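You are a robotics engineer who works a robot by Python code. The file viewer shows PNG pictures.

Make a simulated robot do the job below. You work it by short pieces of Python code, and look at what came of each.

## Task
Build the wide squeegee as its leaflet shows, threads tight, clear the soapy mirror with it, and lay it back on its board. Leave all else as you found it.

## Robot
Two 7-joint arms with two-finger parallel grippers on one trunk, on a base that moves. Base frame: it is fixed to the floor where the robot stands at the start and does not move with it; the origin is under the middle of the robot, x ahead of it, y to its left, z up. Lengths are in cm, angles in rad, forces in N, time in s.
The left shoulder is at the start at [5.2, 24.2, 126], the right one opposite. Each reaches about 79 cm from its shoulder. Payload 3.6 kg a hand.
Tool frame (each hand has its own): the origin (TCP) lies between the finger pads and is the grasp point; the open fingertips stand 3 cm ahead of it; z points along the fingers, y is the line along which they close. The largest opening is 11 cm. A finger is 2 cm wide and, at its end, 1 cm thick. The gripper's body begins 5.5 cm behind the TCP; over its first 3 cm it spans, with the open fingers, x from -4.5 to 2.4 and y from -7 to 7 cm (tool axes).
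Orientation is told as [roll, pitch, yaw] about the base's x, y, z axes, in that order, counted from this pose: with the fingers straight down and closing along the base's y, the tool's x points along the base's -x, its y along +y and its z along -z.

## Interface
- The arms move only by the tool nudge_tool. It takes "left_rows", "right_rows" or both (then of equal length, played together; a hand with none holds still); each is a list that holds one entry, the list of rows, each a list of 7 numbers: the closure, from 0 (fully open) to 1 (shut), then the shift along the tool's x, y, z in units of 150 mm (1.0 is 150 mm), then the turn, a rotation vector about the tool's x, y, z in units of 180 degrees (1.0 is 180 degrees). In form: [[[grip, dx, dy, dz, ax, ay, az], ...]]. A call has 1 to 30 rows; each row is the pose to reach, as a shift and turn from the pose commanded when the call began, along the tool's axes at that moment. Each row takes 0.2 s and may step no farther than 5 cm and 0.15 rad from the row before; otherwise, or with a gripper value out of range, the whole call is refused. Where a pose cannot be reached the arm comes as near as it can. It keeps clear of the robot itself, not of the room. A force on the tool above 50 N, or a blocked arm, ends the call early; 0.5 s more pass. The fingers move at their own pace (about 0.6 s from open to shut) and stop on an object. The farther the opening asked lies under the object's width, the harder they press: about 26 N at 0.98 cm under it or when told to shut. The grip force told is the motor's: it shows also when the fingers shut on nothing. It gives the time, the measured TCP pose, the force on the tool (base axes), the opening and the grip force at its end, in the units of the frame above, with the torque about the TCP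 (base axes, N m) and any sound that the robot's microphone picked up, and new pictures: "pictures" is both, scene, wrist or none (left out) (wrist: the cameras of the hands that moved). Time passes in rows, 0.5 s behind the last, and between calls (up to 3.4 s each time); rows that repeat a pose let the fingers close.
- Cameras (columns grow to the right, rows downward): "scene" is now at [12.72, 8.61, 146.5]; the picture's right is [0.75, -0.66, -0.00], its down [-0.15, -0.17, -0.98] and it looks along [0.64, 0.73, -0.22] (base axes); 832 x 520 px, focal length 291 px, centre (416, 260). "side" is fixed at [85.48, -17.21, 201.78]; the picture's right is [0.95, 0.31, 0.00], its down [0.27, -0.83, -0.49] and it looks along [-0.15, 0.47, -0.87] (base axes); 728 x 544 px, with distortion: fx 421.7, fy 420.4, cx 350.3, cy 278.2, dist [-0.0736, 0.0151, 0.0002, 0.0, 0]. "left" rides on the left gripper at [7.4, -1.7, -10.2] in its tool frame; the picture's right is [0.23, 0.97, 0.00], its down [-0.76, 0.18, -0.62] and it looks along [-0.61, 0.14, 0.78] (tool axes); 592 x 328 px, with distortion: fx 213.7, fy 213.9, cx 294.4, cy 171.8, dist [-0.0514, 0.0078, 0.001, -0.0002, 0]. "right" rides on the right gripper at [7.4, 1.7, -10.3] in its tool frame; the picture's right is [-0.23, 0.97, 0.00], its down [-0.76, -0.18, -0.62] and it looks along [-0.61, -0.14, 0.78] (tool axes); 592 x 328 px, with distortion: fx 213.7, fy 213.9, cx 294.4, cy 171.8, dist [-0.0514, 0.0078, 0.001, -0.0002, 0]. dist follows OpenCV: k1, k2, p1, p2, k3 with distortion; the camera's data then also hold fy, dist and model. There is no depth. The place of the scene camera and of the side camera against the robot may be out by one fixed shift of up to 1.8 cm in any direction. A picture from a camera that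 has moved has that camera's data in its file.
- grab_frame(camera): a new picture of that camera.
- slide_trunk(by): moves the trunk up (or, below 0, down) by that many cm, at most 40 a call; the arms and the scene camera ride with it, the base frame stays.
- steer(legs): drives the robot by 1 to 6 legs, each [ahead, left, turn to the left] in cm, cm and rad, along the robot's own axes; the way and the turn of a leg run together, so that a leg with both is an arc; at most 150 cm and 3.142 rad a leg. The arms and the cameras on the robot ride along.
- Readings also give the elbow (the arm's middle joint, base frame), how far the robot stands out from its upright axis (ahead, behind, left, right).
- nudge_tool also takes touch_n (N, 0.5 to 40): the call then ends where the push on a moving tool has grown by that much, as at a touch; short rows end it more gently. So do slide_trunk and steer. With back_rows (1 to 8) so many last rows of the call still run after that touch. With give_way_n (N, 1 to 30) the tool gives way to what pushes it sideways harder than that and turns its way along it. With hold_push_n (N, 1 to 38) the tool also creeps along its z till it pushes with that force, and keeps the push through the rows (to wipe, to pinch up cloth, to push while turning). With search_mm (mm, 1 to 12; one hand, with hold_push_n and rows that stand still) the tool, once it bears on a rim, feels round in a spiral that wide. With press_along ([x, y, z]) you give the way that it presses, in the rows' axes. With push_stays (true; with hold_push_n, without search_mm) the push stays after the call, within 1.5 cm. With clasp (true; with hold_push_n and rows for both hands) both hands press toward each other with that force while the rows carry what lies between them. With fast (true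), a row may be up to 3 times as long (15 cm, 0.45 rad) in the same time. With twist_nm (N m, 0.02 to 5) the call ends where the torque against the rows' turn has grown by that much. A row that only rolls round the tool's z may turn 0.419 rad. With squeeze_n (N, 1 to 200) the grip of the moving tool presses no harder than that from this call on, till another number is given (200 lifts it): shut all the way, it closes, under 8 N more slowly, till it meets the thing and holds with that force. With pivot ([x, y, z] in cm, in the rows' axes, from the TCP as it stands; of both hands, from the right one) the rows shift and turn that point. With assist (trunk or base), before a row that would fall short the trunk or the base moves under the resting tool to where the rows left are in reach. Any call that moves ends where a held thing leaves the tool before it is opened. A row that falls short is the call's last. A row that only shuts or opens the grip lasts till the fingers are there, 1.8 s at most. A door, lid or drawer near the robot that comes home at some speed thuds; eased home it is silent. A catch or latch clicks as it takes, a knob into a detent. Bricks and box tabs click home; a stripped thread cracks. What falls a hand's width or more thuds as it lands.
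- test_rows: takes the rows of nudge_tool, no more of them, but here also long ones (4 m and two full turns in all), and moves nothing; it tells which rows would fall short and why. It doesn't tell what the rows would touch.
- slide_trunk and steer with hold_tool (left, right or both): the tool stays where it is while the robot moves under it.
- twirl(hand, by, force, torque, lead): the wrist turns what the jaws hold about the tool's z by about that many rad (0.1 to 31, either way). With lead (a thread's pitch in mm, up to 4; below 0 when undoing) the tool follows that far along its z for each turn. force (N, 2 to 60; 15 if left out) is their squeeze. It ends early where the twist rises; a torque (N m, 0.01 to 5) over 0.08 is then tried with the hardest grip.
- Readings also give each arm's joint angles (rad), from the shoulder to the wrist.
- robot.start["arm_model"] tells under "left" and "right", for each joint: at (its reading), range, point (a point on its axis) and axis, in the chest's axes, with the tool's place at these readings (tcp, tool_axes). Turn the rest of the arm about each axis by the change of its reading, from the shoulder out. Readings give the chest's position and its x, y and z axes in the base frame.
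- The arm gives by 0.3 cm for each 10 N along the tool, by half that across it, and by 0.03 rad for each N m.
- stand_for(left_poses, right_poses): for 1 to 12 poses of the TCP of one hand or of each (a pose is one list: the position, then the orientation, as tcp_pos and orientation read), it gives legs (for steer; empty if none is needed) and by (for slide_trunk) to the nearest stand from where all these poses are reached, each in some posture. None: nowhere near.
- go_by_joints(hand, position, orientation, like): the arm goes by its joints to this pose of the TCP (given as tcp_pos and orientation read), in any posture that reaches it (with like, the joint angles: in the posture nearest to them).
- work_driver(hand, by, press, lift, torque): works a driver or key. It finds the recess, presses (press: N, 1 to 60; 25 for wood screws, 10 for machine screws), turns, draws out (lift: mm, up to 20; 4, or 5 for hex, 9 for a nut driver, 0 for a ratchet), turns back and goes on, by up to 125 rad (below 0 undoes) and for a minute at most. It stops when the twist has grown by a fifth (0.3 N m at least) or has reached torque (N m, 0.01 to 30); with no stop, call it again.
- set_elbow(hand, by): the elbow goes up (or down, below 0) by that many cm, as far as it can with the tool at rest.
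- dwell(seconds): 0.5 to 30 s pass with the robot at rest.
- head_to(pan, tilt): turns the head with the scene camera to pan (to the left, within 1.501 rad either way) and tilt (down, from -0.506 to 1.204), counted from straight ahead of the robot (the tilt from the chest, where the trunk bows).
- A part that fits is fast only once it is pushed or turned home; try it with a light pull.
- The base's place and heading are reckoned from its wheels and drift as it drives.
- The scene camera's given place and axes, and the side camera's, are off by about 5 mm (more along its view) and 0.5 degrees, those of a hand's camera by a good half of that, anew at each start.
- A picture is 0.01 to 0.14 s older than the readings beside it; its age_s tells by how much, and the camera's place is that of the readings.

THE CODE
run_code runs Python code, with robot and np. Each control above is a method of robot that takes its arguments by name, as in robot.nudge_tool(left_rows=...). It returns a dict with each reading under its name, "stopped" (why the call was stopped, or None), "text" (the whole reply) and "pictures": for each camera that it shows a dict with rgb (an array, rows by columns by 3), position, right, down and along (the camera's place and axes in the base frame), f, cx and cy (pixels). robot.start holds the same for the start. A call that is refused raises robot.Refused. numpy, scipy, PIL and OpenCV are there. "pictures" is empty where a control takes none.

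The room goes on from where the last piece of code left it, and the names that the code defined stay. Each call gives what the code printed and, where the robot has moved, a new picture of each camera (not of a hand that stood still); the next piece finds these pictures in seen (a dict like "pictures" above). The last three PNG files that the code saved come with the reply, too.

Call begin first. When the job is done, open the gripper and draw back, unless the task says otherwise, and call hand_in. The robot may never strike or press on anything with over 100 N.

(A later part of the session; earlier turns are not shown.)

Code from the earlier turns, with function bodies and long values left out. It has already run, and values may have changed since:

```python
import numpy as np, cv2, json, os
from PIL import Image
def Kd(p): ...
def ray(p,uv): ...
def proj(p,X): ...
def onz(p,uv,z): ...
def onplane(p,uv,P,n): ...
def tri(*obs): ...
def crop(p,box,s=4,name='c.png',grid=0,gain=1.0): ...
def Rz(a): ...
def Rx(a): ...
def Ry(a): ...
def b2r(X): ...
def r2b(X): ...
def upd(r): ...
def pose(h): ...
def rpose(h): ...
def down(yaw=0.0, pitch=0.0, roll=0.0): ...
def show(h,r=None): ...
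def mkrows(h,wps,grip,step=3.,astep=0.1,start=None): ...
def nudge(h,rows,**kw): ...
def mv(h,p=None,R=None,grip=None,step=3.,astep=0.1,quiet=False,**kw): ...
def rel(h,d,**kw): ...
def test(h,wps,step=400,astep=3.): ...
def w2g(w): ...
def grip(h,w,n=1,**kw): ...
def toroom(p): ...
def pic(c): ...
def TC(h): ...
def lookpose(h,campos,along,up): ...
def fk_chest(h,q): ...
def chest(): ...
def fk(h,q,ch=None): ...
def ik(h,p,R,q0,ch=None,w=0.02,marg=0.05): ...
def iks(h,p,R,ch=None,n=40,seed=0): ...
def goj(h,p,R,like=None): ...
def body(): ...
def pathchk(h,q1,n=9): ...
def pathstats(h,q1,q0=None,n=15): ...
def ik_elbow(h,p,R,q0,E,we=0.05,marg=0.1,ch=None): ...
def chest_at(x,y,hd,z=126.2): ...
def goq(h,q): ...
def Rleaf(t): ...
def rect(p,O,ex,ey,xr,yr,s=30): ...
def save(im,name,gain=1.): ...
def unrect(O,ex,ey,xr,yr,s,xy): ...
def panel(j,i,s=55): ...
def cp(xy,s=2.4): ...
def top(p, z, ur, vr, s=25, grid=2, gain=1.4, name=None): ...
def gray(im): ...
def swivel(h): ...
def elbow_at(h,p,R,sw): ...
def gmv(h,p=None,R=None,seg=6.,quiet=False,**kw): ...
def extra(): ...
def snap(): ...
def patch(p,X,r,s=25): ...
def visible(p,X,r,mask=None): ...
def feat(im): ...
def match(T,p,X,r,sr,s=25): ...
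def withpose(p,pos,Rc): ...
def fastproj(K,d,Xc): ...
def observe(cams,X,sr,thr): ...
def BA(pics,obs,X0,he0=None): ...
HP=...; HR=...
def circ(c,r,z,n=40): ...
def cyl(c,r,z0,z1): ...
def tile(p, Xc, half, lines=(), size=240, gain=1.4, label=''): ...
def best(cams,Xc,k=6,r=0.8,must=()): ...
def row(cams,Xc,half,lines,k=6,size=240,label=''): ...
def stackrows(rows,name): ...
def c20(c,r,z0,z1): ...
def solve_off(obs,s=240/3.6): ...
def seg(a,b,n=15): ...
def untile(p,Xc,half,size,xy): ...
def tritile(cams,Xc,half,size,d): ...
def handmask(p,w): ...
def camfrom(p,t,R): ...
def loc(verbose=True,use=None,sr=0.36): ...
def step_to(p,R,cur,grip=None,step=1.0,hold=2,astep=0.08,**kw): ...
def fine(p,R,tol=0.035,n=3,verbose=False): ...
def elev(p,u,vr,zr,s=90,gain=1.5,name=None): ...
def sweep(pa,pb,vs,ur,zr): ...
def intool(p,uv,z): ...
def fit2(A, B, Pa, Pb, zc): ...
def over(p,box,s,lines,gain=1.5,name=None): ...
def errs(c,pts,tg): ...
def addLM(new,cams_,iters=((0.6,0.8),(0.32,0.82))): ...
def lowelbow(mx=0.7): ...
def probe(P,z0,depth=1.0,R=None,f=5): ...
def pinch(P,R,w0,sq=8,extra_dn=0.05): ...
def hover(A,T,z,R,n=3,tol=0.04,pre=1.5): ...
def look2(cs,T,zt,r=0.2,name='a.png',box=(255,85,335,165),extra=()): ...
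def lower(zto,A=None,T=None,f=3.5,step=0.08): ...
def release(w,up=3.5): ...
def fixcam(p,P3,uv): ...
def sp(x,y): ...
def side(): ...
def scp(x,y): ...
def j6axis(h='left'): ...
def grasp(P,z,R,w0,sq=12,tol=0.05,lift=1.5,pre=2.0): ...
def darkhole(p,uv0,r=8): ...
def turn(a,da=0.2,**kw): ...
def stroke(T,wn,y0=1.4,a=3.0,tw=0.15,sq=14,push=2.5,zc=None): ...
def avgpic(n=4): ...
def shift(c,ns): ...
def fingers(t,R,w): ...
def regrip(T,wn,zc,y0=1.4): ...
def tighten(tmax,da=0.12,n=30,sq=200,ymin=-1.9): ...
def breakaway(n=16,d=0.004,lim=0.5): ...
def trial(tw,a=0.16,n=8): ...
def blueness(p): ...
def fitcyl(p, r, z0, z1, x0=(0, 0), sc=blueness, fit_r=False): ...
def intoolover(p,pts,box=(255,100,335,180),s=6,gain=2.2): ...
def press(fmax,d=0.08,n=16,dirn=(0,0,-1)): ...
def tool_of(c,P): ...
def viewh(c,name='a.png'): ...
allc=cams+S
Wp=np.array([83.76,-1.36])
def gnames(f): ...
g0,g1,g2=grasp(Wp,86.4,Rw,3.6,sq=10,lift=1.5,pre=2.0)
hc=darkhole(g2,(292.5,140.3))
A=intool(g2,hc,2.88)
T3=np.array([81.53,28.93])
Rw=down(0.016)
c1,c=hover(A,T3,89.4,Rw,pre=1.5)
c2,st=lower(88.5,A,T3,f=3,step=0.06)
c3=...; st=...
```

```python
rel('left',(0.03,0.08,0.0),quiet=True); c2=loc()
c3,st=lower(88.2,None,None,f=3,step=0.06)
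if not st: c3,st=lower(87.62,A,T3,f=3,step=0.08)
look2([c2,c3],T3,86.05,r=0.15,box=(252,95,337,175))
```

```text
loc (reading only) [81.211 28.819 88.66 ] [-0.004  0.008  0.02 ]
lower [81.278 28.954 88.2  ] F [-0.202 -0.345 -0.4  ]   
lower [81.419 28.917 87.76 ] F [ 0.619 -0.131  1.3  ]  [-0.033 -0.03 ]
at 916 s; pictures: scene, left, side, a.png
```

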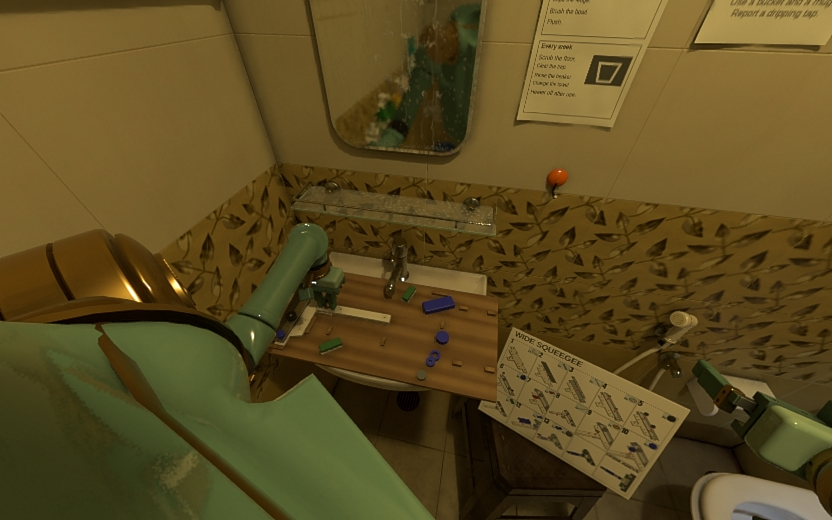

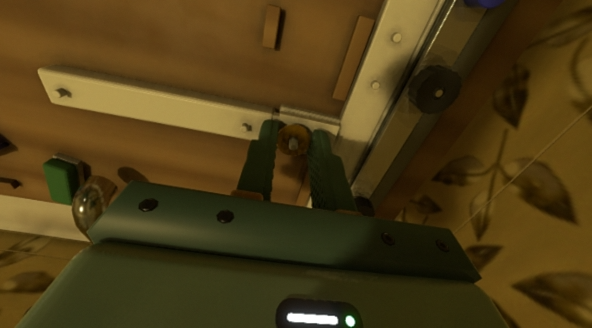

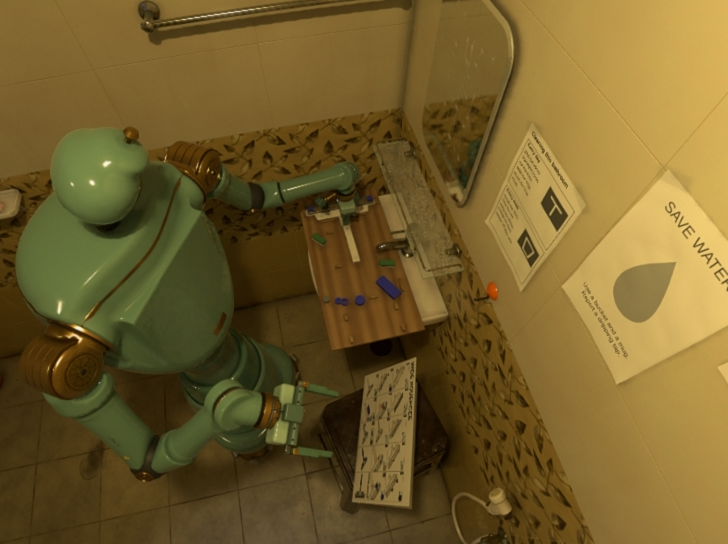

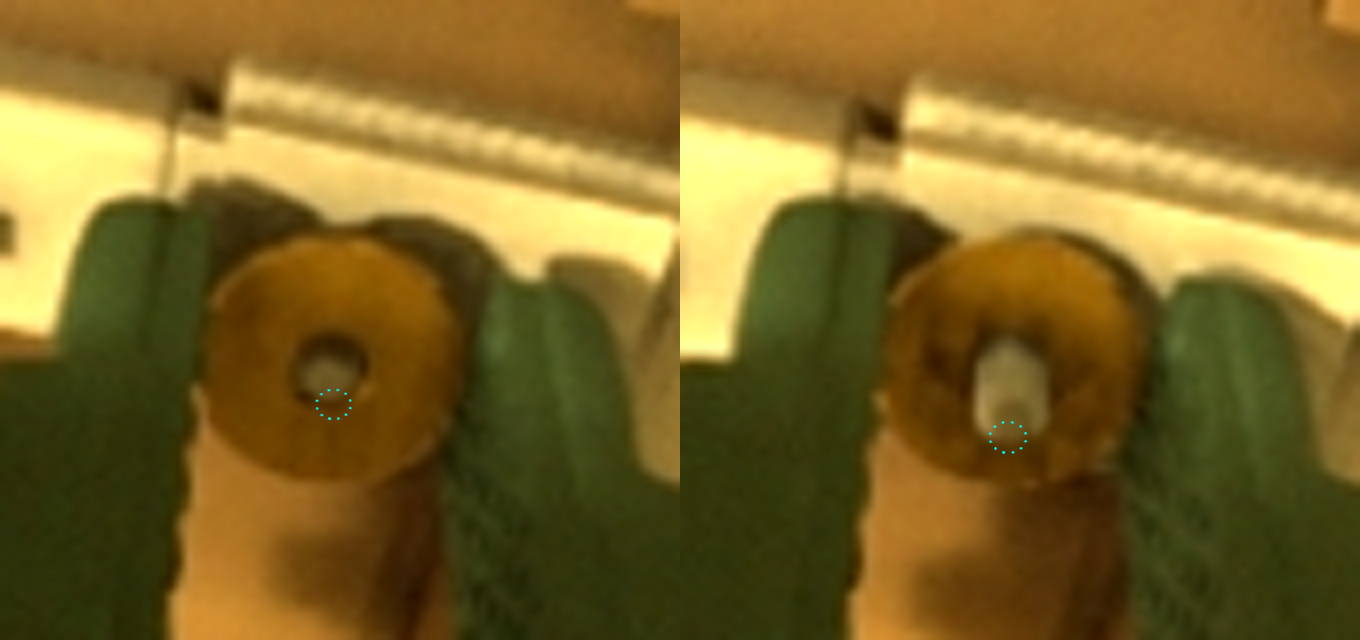

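```python
release(3.2,up=3.0)
S2=[]
S2.append(loc())
gmv('left',(84,28,91),down(-0.5),quiet=True); lowelbow(); S2.append(loc())
gmv('left',(83,29,90.5),down(0.9),quiet=True); lowelbow(); S2.append(loc())
im1=np.hstack([tile(s,(81.53,28.93,85),2.5,[circ(T3,0.15,85.9,9),circ(T3,1.2,84.5,25)],size=480) for s in S2])
Kp=np.array([79.7,-1.72])
im2=row(allc,(79.7,-1.7,83.6),2.4,c20(Kp,1.6,83.0,84.5),k=6,label='knob')
Image.fromarray(np.vstack([im1,im2])).save('a.png')
```

```text
loc [81.557 28.96  90.724] [-0.002  0.003  0.017] corr [ 0.11 -0.04 -0.02] n 4 med 0.43
loc [83.857 27.881 91.02 ] [-0.002  0.001 -0.504] corr [-0.02 -0.06 -0.01] n 2 med 3.7
loc [83.154 28.995 90.511] [ 0.004 -0.     0.907] corr [ 0.06 -0.02  0.01] n 2 med 0.42
at 923 s; pictures: scene, left, side, a.png
```

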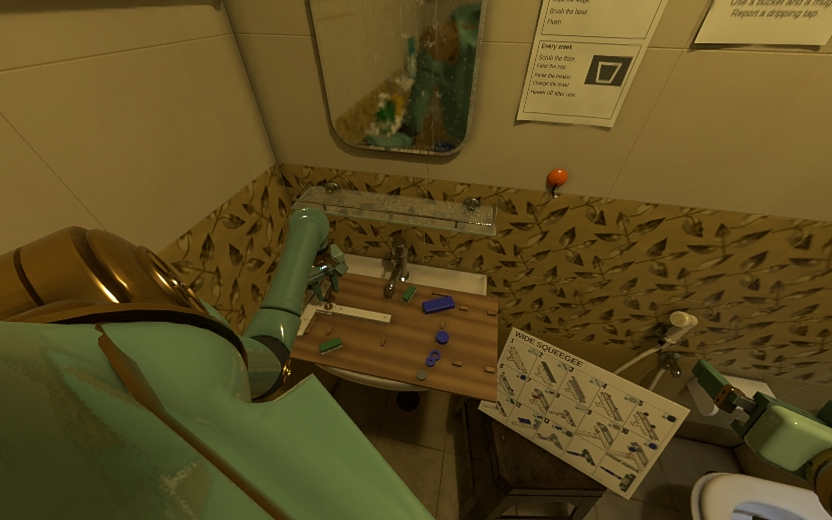

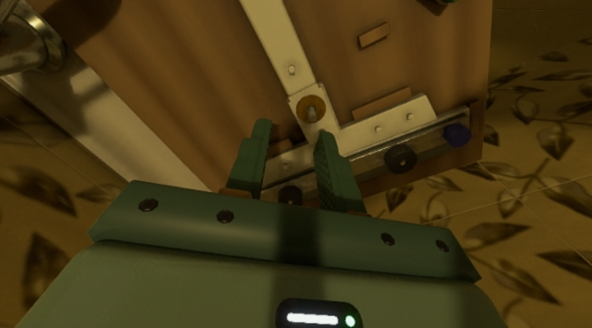

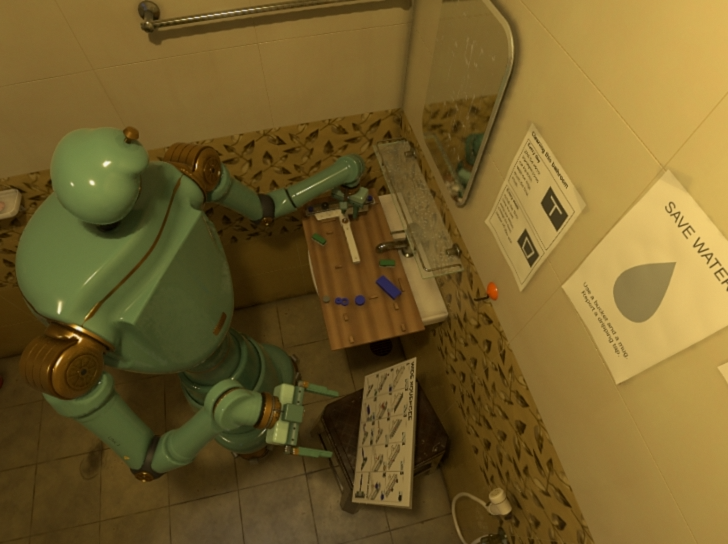

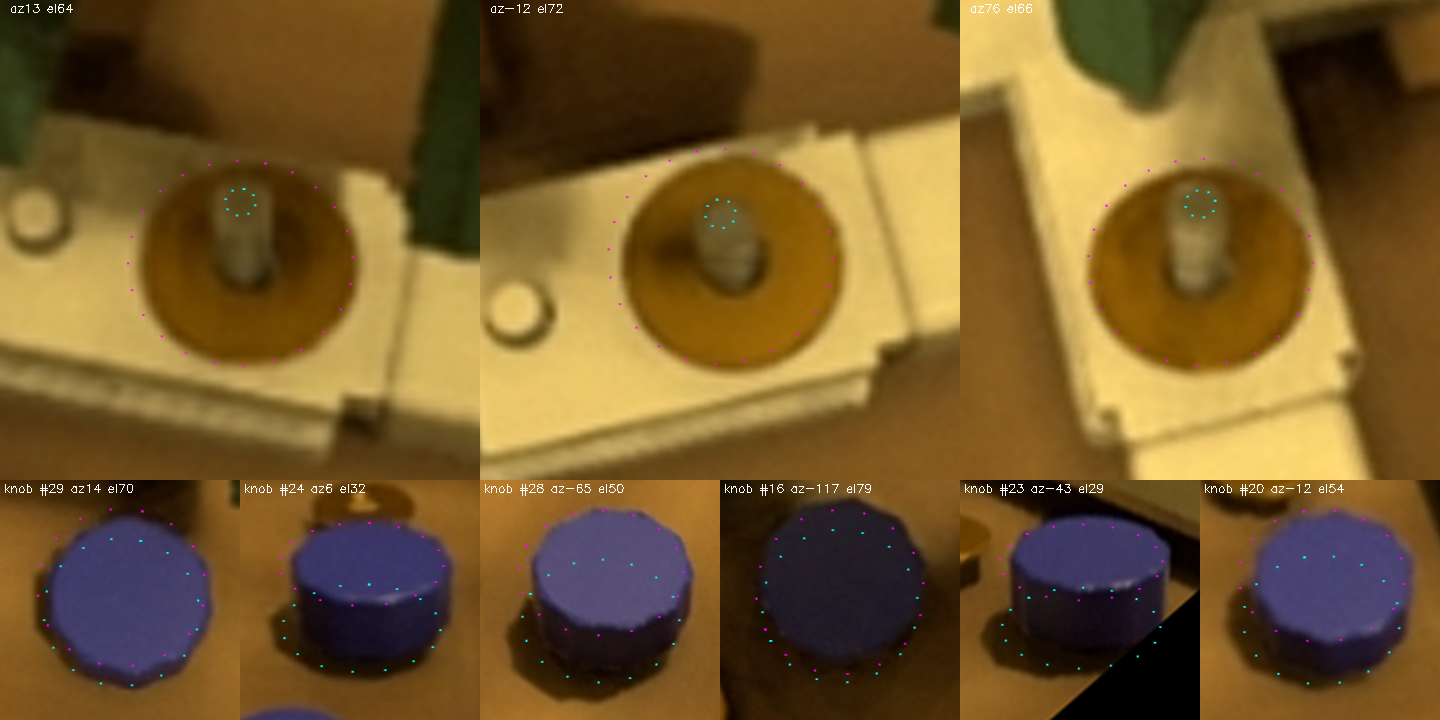

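```python
Kp=np.array([79.6,-1.88]); Rk=down(0.016)
gmv('left',(80,14,92),Rk,quiet=True); lowelbow()
gmv('left',(Kp[0],Kp[1],90),Rk,grip=w2g(4.4),quiet=True); lowelbow()
g0,g1,g2=grasp(Kp,86.35,Rk,4.4,sq=16,lift=1.5,pre=2.2)
for g in (g0,g1,g2): print(fitcyl(g,1.56,86.35-84.7,86.35-83.3))
```

```text
fine [79.397 -1.91  88.61 ] [ 0.002 -0.006  0.014] err [ 0.203  0.03  -0.06 ] [-0.002  0.006  0.002]
fine [79.731 -2.013 86.5  ] [-0.001  0.006  0.024] err [-0.131  0.133 -0.15 ] [ 0.001 -0.006 -0.008]
t=933.7 left room p=[79.678 -2.005 86.55 ] o=[0.001 0.004 0.024] F=[ 0.863 -0.506  1.5  ] M=[0.015 0.026 0.03 ] w=2.86 gf=14.8 elbow=[ 54.868  12.601 102.87 ] q=[0.311, 0.106, -0.044, 1.515, 0.902, -2.211, 1.365] stopped=None
loc (reading only) [79.678 -2.005 86.55 ] [0.001 0.004 0.024]
t=935.1 left room p=[79.463 -1.937 88.01 ] o=[0.001 0.004 0.024] F=[-0.452  0.613 -1.1  ] M=[ 0.001 -0.058  0.01 ] w=2.86 gf=15.1 elbow=[ 54.906  12.706 102.62 ] q=[0.316, 0.101, -0.031, 1.559, 0.949, -2.295, 1.41] stopped=None
loc (reading only) [79.463 -1.937 88.01 ] [0.001 0.004 0.024]
(array([0.095, 0.173]), np.float64(167.17028071100157))
(array([0.124, 0.065]), np.float64(301.3540444216251))
(array([0.176, 0.052]), np.float64(257.7285878414357))
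at 935 s; pictures: scene, left, side, a.png
```

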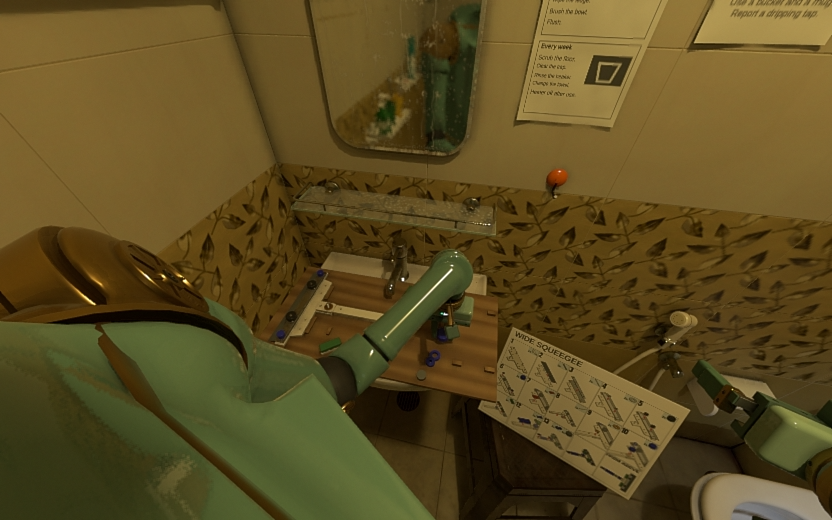

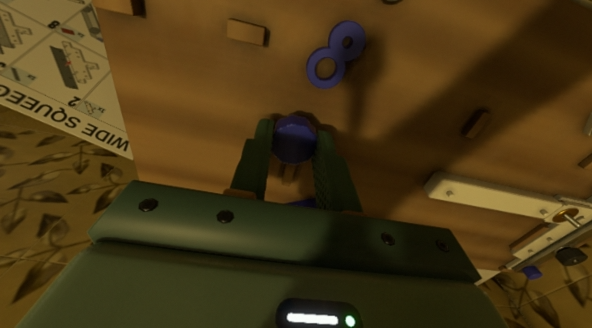

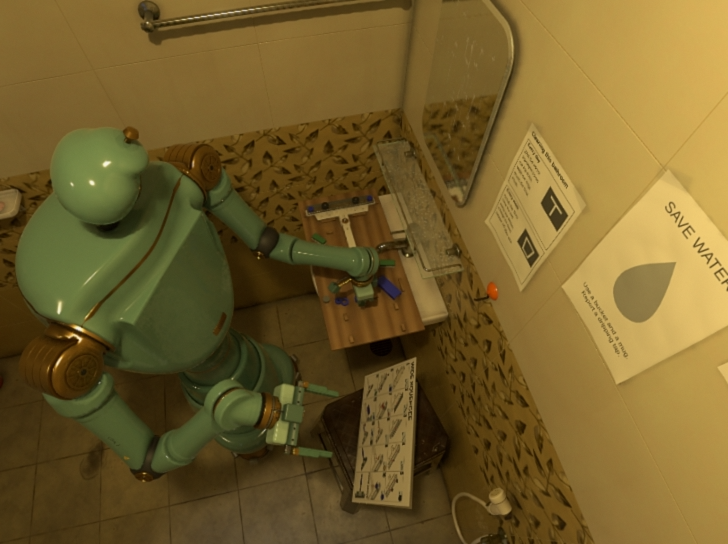

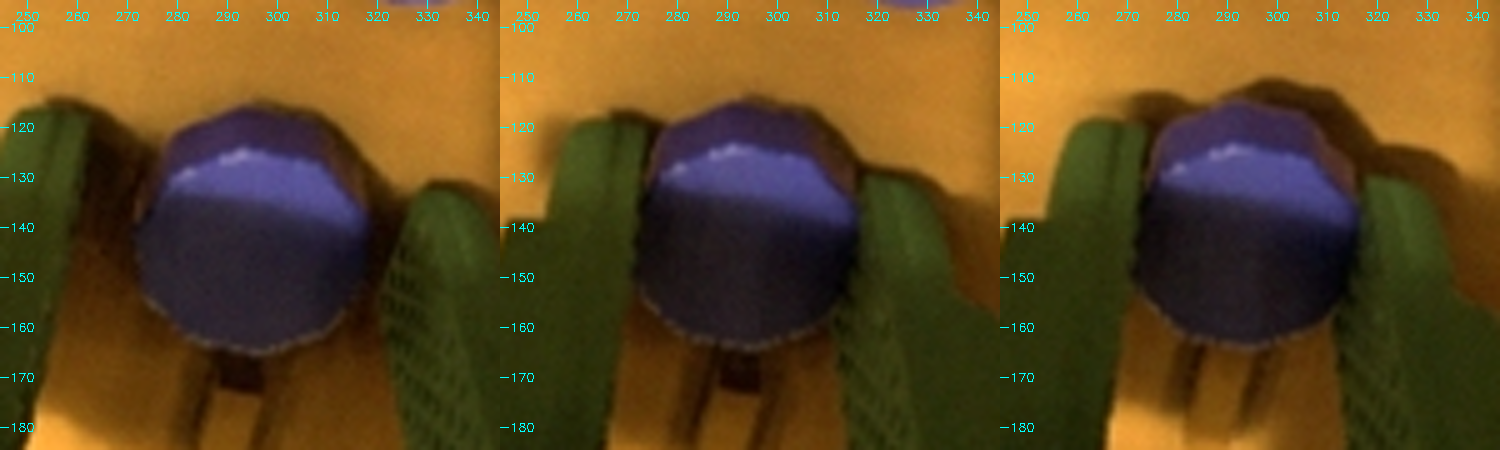

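```python
pts=[(293,164.6),(293.5,123.8),(278.5,129.5),(311,129.5),(275,156),(308.5,159),(283,162),(302,163)]
for z in (1.7,1.9,2.1):
    Pq=np.array([intool(g2,q,z)[:2] for q in pts]); Mx=np.c_[2*Pq,np.ones(len(Pq))]; k=np.linalg.lstsq(Mx,(Pq**2).sum(1),rcond=None)[0]; print(z,k[:2],np.sqrt(k[2]+k[0]**2+k[1]**2))
def tover(p,lines,box=(255,100,335,180),s=11,gain=2.5):
    K,d=Kd(p); im=crop(p,box,s,None,gain=gain).copy()
    for k,L in enumerate(lines):
        for q in fastproj(K,d,(L-HP)@HR): cv2.circle(im,(int((q[0]-box[0]+.5)*s),int((q[1]-box[1]+.5)*s)),2,[(0,255,255),(255,0,255)][k%2],-1)
    return im
Image.fromarray(tover(g2,[circ((0.05,0.04),1.5,1.9,37),circ((0.05,0.04),1.5,3.3,37)])).save('a.png')
```

```text
1.7 [0.183 0.049] 1.5274062899797842
1.9 [0.063 0.078] 1.5530150299858712
2.1 [-0.057  0.106] 1.578623769991957
at 935 s; pictures: a.png
```

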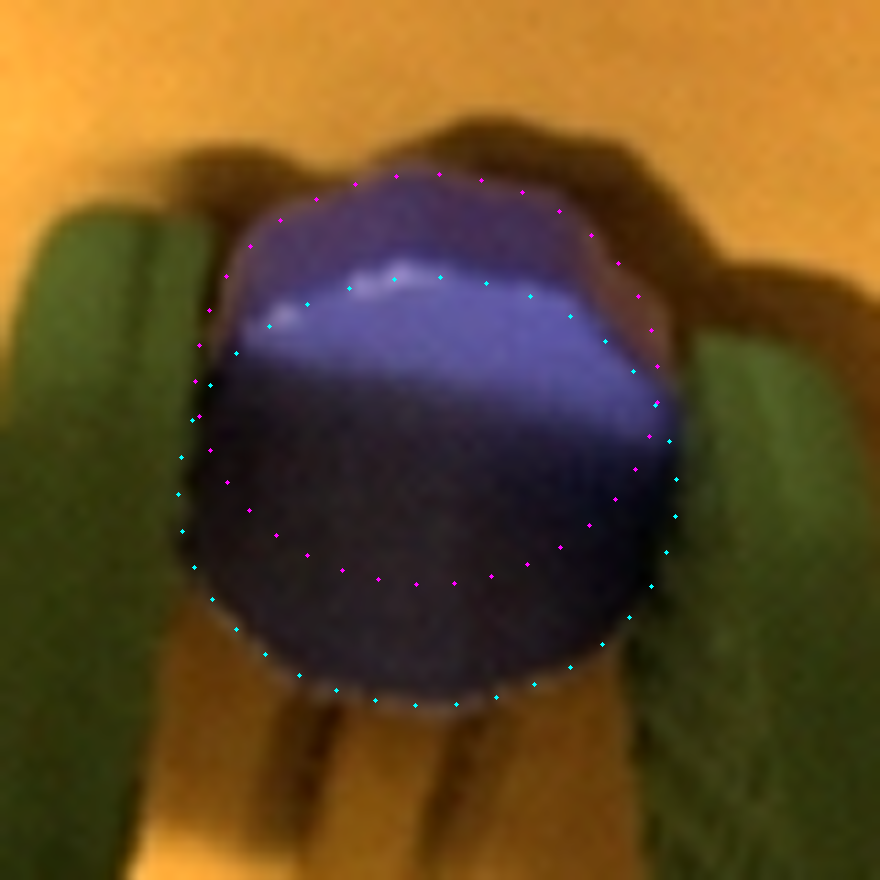

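```python
A=np.array([0.08,0.05,3.8]); T3=np.array([81.52,28.91]); Rk=down(1.4)
rel('left',(0,0,4.5),quiet=True)
gmv('left',(80.5,20,93),down(0.7),quiet=True,step=1.5); lowelbow()
gmv('left',(81.5,28.9,93),Rk,quiet=True,step=1.5); lowelbow()
c0=loc()
c1,c=hover(A,T3,90.15,Rk,pre=1.5); show('left')
look2([c0,c1,c],T3,85.95,r=0.15,box=(268,80,328,165),extra=[circ(T3,1.18,84.5,37)])
```

```text
loc [81.534 28.719 92.848] [0.001 0.001 1.403] corr [ 0.09 -0.03 -0.03] n 4 med 0.29
hover [81.558 28.908 90.166] [-0.002 -0.002  1.4  ] err [0.017 0.066]
t=945.8 left room p=[81.509 28.934 90.12 ] o=[-0.002 -0.002  1.401] F=[-0.446  0.03  -0.7  ] M=[ 0.026 -0.015  0.   ] w=2.86 gf=14.8 elbow=[ 54.589  20.078 103.2  ] q=[0.229, 0.22, 0.834, 1.613, 0.942, -2.421, 1.993] stopped=None
at 946 s; pictures: scene, left, side, a.png
```

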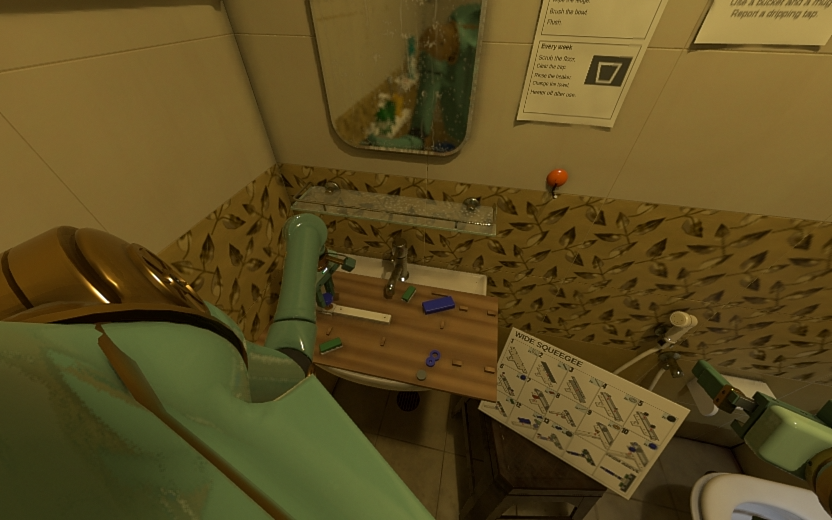

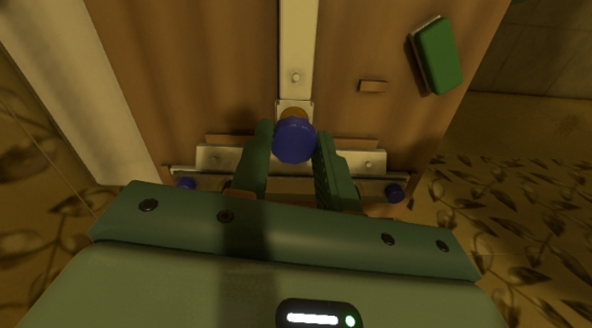

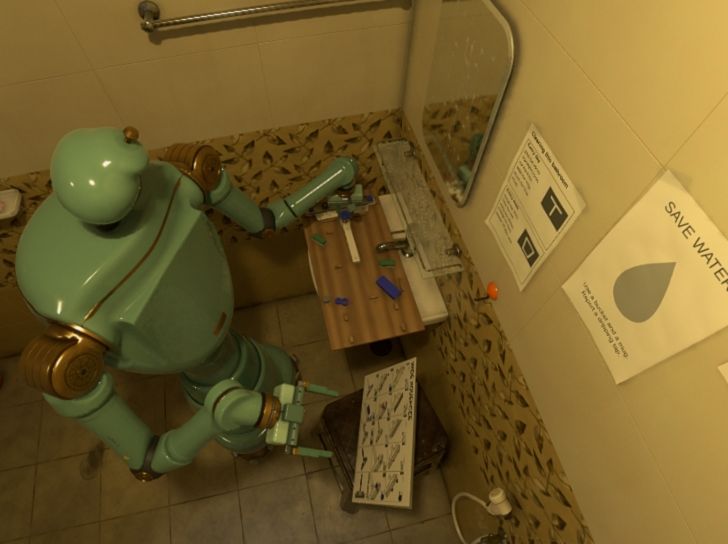

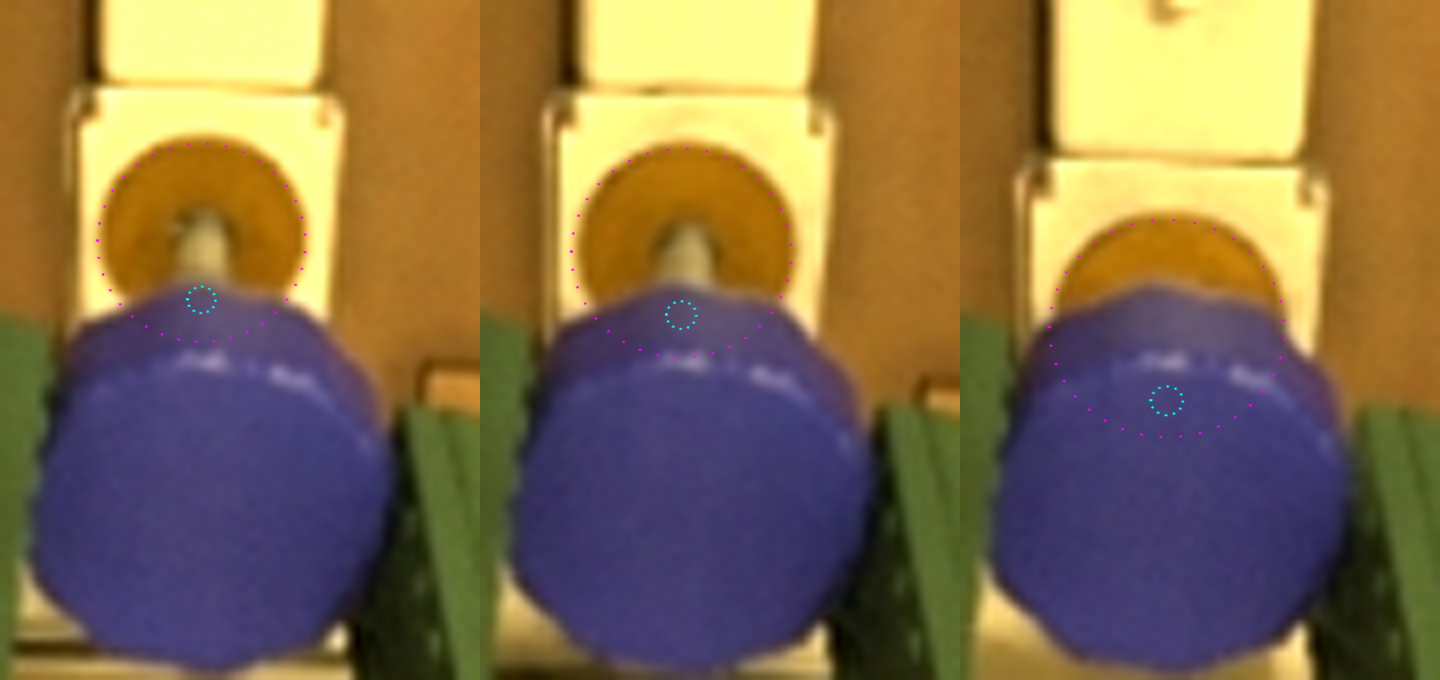

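```python
c2,st=lower(89.2,A,T3,f=3.5,step=0.06)
c3=c2
if not st: c3,st=lower(88.2,A,T3,f=3.5,step=0.06)
look2([c2,c3],T3,85.95,r=0.15,box=(260,90,340,175),extra=[circ(T3,1.18,84.5,37)])
```

```text
lower [81.495 28.997 89.096] F [ 0.158 -0.324 -0.6  ]  [ 0.085 -0.017] 
lower [81.569 28.995 88.574] F [-0.663 -0.539  2.1  ] stopped [ 0.01  -0.013] pose now lies on the row's line, as far along as the tool got
at 953 s; pictures: scene, left, side, a.png
```

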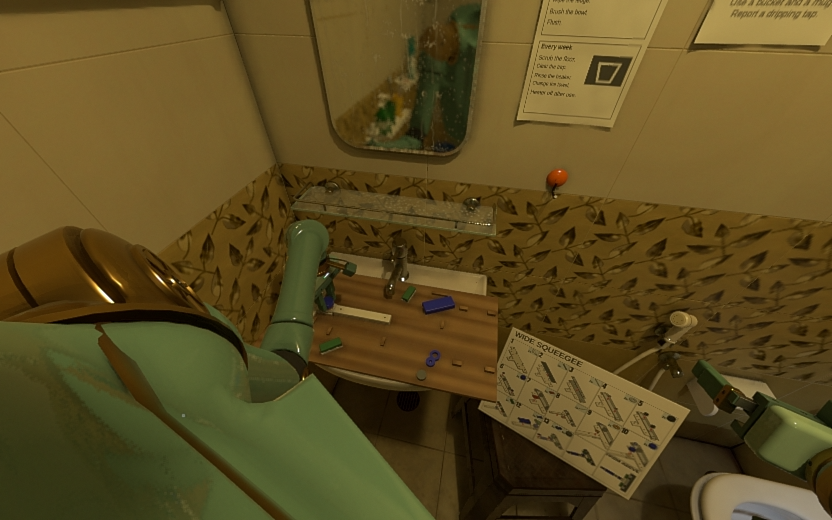

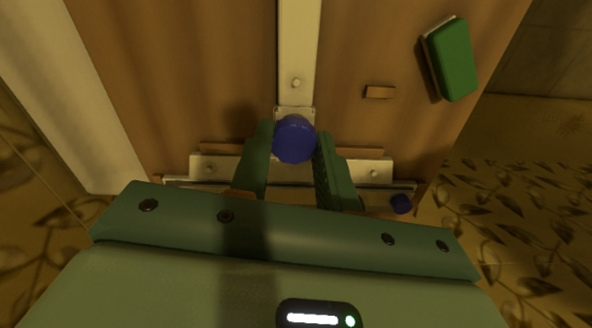

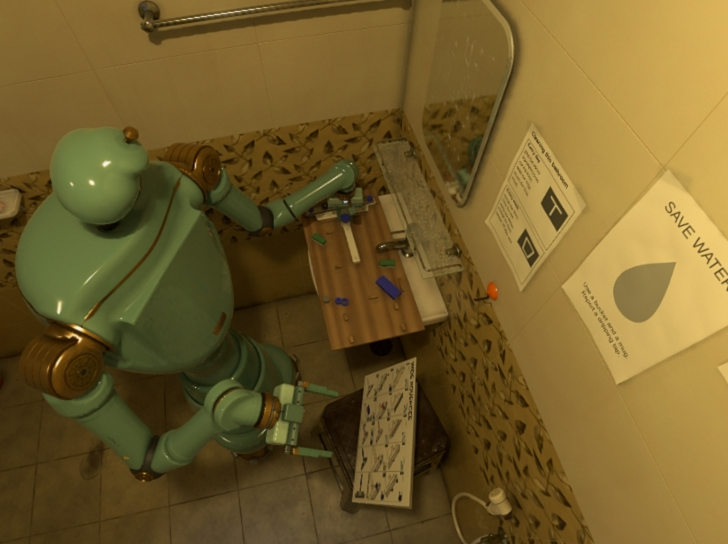

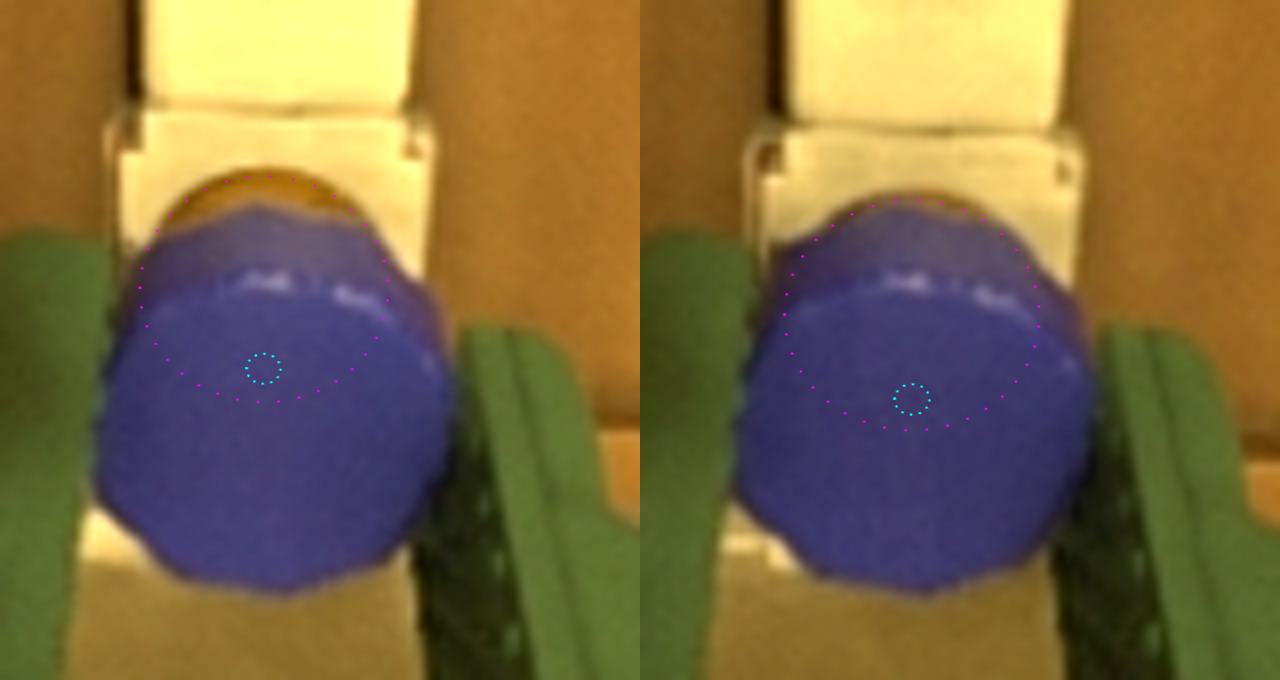

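```python
r=turn(3.0,hold_push_n=2.5,twist_nm=0.15); print(extra())
zc=88.3
for i in range(2):
    if r['stopped']: break
    r=stroke(T3,3.05,zc=zc); print(extra())
c=loc()
Image.fromarray(crop(c,(245,95,345,185),7,None,grid=10,gain=2.2)).save('a.png')
```

```text
t=956.0 left room p=[81.525 28.901 88.57 ] o=[ 0.001 -0.005 -1.599] F=[ 0.7  -2.96  1.4 ] M=[-0.053 -0.05   0.03 ] w=2.86 gf=14.4 elbow=[ 53.058  34.199 108.61 ] q=[-0.129, 0.693, 0.353, 1.564, 1.361, -1.967, -0.71] stopped=None

fine [81.612 28.813 88.304] [ 0.001 -0.004  1.399] err [-0.092  0.097 -0.004] [-0.004 -0.     0.001]
t=967.7 left room p=[81.42  28.998 88.22 ] o=[ 0.002  0.006 -1.598] F=[-0.595  1.16   1.9  ] M=[ 0.004 -0.014  0.   ] w=2.89 gf=12.5 elbow=[ 53.394  34.872 109.21 ] q=[-0.141, 0.721, 0.316, 1.56, 1.36, -1.923, -0.7] stopped=None

fine [81.49  28.967 88.173] [ 0.001 -0.001  1.406] err [ 0.03  -0.057  0.127] [-0.002 -0.001 -0.006]
t=979.1 left room p=[81.479 28.94  88.06 ] o=[ 0.004  0.    -1.598] F=[-0.39  -0.467  2.6  ] M=[0.   0.   0.03] w=2.91 gf=12.8 elbow=[ 53.295  35.672 110.05 ] q=[-0.162, 0.764, 0.281, 1.56, 1.382, -1.869, -0.691] stopped=None

loc [81.471 28.831 88.145] [ 0.004 -0.    -1.597] corr [-0.01 -0.11  0.08] n 6 med 0.42
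at 979 s; pictures: scene, left, side, a.png
```

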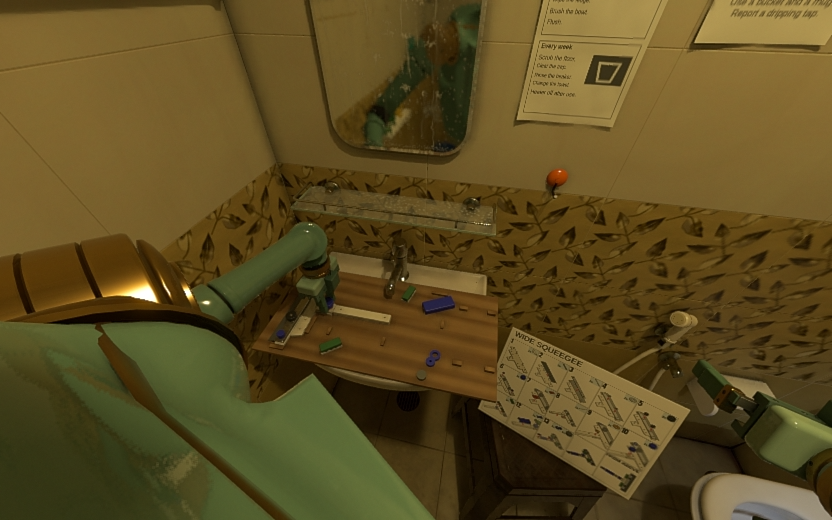

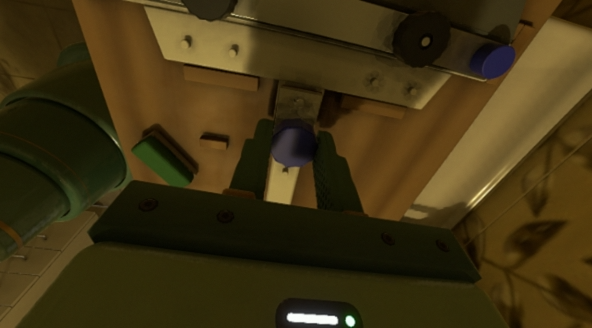

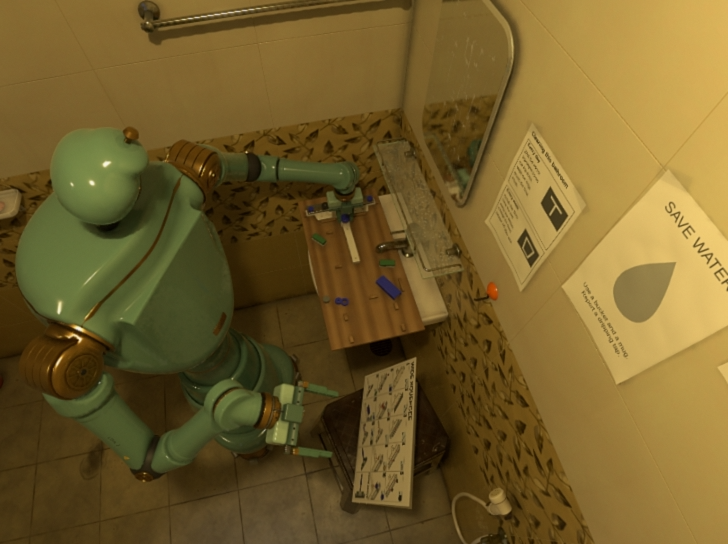

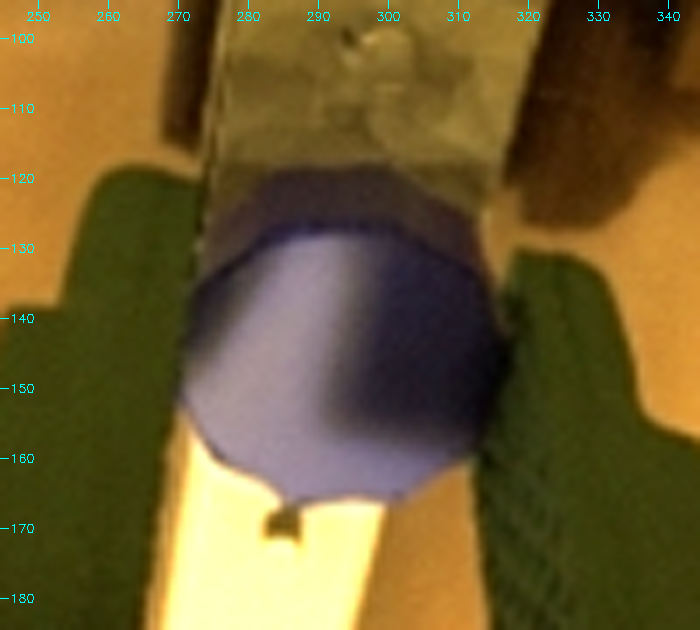

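```python
T3=np.array([81.52,28.9])
for i in range(7):
    r=stroke(T3,3.05,zc=88.25); print(i,extra())
    if r['stopped']: break
c=loc()
Image.fromarray(crop(c,(245,95,345,185),7,None,grid=10,gain=2.2)).save('a.png')
```

```text
fine [81.538 28.935 88.153] [-0.004 -0.003  1.391] err [-0.018 -0.035  0.097] [-0.002  0.004  0.009]
t=991.0 left room p=[81.508 28.911 88.09 ] o=[ 0.001  0.003 -1.608] F=[-0.381  0.339  2.2  ] M=[0.027 0.007 0.01 ] w=2.89 gf=13.0 elbow=[ 53.857  36.374 110.67 ] q=[-0.171, 0.803, 0.244, 1.553, 1.401, -1.827, -0.693] stopped=None
0 
fine [81.517 28.965 88.276] [ 0.001 -0.003  1.396] err [ 0.003 -0.065 -0.026] [-0.003 -0.     0.004]
t=1002.3 left room p=[81.52  29.032 88.22 ] o=[ 0.    -0.006 -1.605] F=[-2.103 -0.622  4.1  ] M=[-0.009  0.005  0.   ] w=2.9 gf=12.6 elbow=[ 53.979  37.137 111.52 ] q=[-0.19, 0.846, 0.215, 1.555, 1.429, -1.782, -0.686] stopped=None
1 
fine [81.514 28.95  88.342] [-0.006  0.006  1.406] err [ 0.006 -0.05  -0.092] [ 0.007  0.005 -0.006]
t=1015.2 left room p=[81.533 28.955 88.26 ] o=[-0.003 -0.003 -1.597] F=[-0.812  0.592  1.4  ] M=[-0.012  0.019  0.05 ] w=2.91 gf=12.2 elbow=[ 53.312  35.186 109.44 ] q=[-0.145, 0.74, 0.302, 1.55, 1.379, -1.906, -0.698] stopped=None
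2 
fine [81.542 28.895 88.308] [-0.008  0.002  1.401] err [-0.022  0.005 -0.058] [ 0.003  0.007 -0.001]
t=1027.1 left room p=[81.549 28.922 88.16 ] o=[ 0.004 -0.006 -1.597] F=[-0.053 -1.476  1.5  ] M=[0.046 0.019 0.01 ] w=2.89 gf=13.1 elbow=[ 53.508  36.115 110.22 ] q=[-0.168, 0.778, 0.274, 1.557, 1.395, -1.852, -0.693] stopped=None
3 
fine [81.471 28.859 88.239] [-0.002 -0.     1.398] err [0.049 0.041 0.011] [0.    0.002 0.002]
t=1038.3 left room p=[81.599 28.928 88.1  ] o=[ 0.002  0.004 -1.606] F=[1.656 4.013 1.2  ] M=[ 0.026 -0.015  0.12 ] w=2.89 gf=13.2 elbow=[ 53.873  36.677 111.3  ] q=[-0.176, 0.82, 0.229, 1.559, 1.407, -1.817, -0.679] stopped=None
4 
fine [81.533 28.885 88.243] [ 0.002 -0.006  1.402] err [-0.013  0.015  0.007] [-0.006 -0.001 -0.002]
t=1048.4 left room p=[81.554 28.792 88.32 ] o=[ 0.003 -0.009  0.957] F=[-0.122  0.187  0.9  ] M=[-0.028  0.051 -0.14 ] w=2.93 gf=12.8 elbow=[ 52.446  27.221 104.37 ] q=[0.026, 0.428, 0.576, 1.56, 1.147, -2.199, 1.717] stopped=stopped in row 3 (left hand): the torque grew by the amount asked; the commanded pose is now the measured one
   >> stopped in row 3 (left hand): the torque grew by the amount asked; the commanded pose is now the measured one
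5 stopped in row 3 (left hand): the torque grew by the amount asked; the commanded pose is now the measured one
loc (reading only) [81.554 28.792 88.32 ] [ 0.003 -0.009  0.957]
at 1048 s; pictures: scene, left, side, a.png
```

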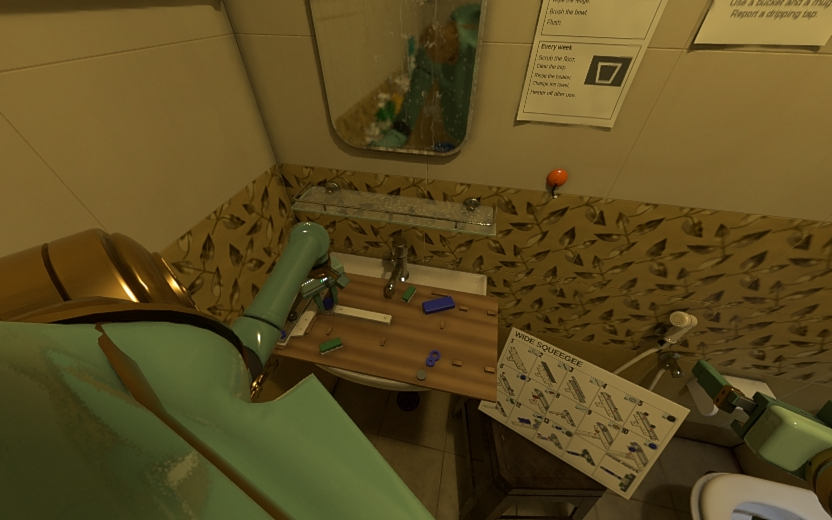

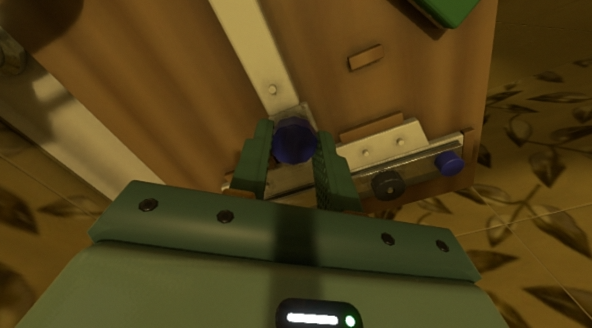

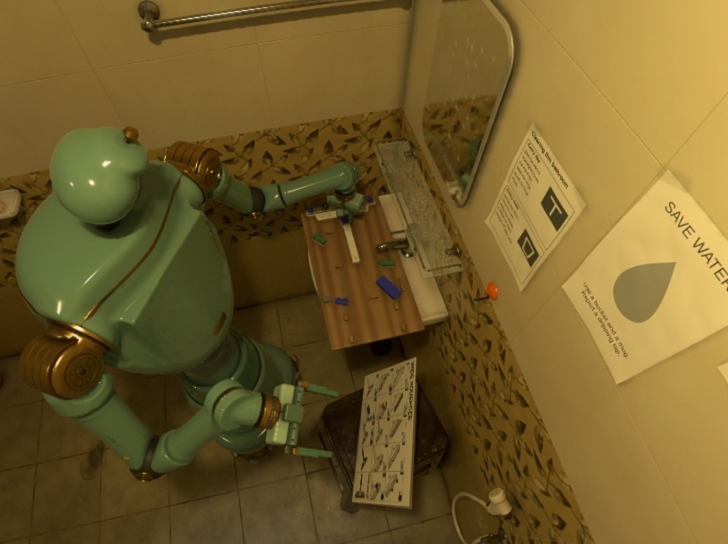

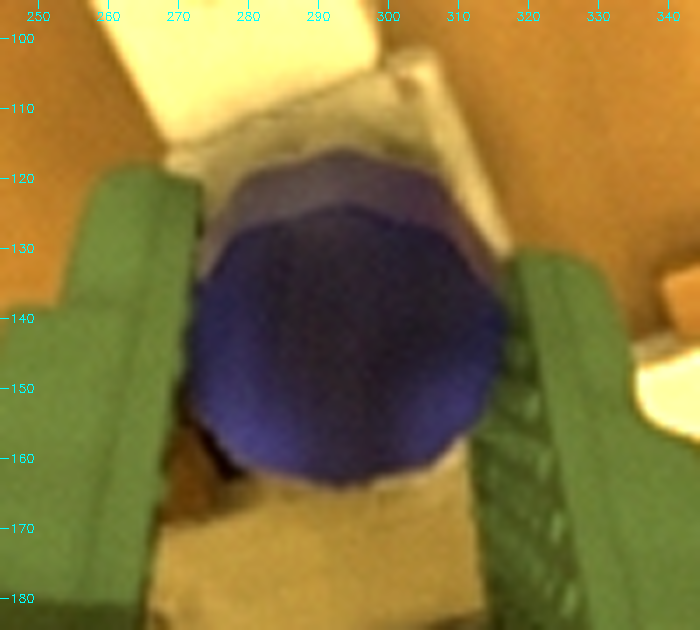

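```python
lowelbow(0.6)
done=tighten(0.3,da=0.14,n=24)
c=loc()
Image.fromarray(crop(c,(245,95,345,185),7,None,grid=10,gain=2.2)).save('a.png')
```

```text
[(0.14, 0.13, 2.89), (0.27, 0.13, 2.89), (0.41, 0.17, 2.89), (0.55, 0.15, 2.89), (0.69, 0.18, 2.89), (0.74, 0.2, 2.89), (0.79, 0.17, 2.89), (0.93, 0.19, 2.89), (0.98, 0.17, 2.9), (1.12, 0.16, 2.88), (1.26, 0.2, 2.87), (1.31, 0.25, 2.87), (1.36, 0.28, 2.87), (1.41, 0.23, 2.86), (1.46, 0.22, 2.86), (1.51, 0.17, 2.86), (1.66, 0.08, 2.86), (1.79, 0.16, 2.86), (1.93, 0.16, 2.86), (2.07, 0.17, 2.86), (2.22, 0.18, 2.86), (2.26, 0.23, 2.86), (2.31, 0.15, 2.86), (2.45, 0.22, 2.86)]
t=1070.0 left room p=[81.517 28.848 88.21 ] o=[ 0.003  0.006 -1.49 ] F=[-0.565 -1.755  0.1  ] M=[-0.096  0.033  0.22 ] w=2.86 gf=24.8 elbow=[ 53.539  35.158 109.6  ] q=[-0.143, 0.74, 0.297, 1.557, 1.37, -1.906, -0.585] stopped=None
loc [81.517 28.783 88.217] [ 0.003  0.006 -1.489] corr [-0.   -0.06  0.01] n 6 med 0.95
at 1070 s; pictures: scene, left, side, a.png
```

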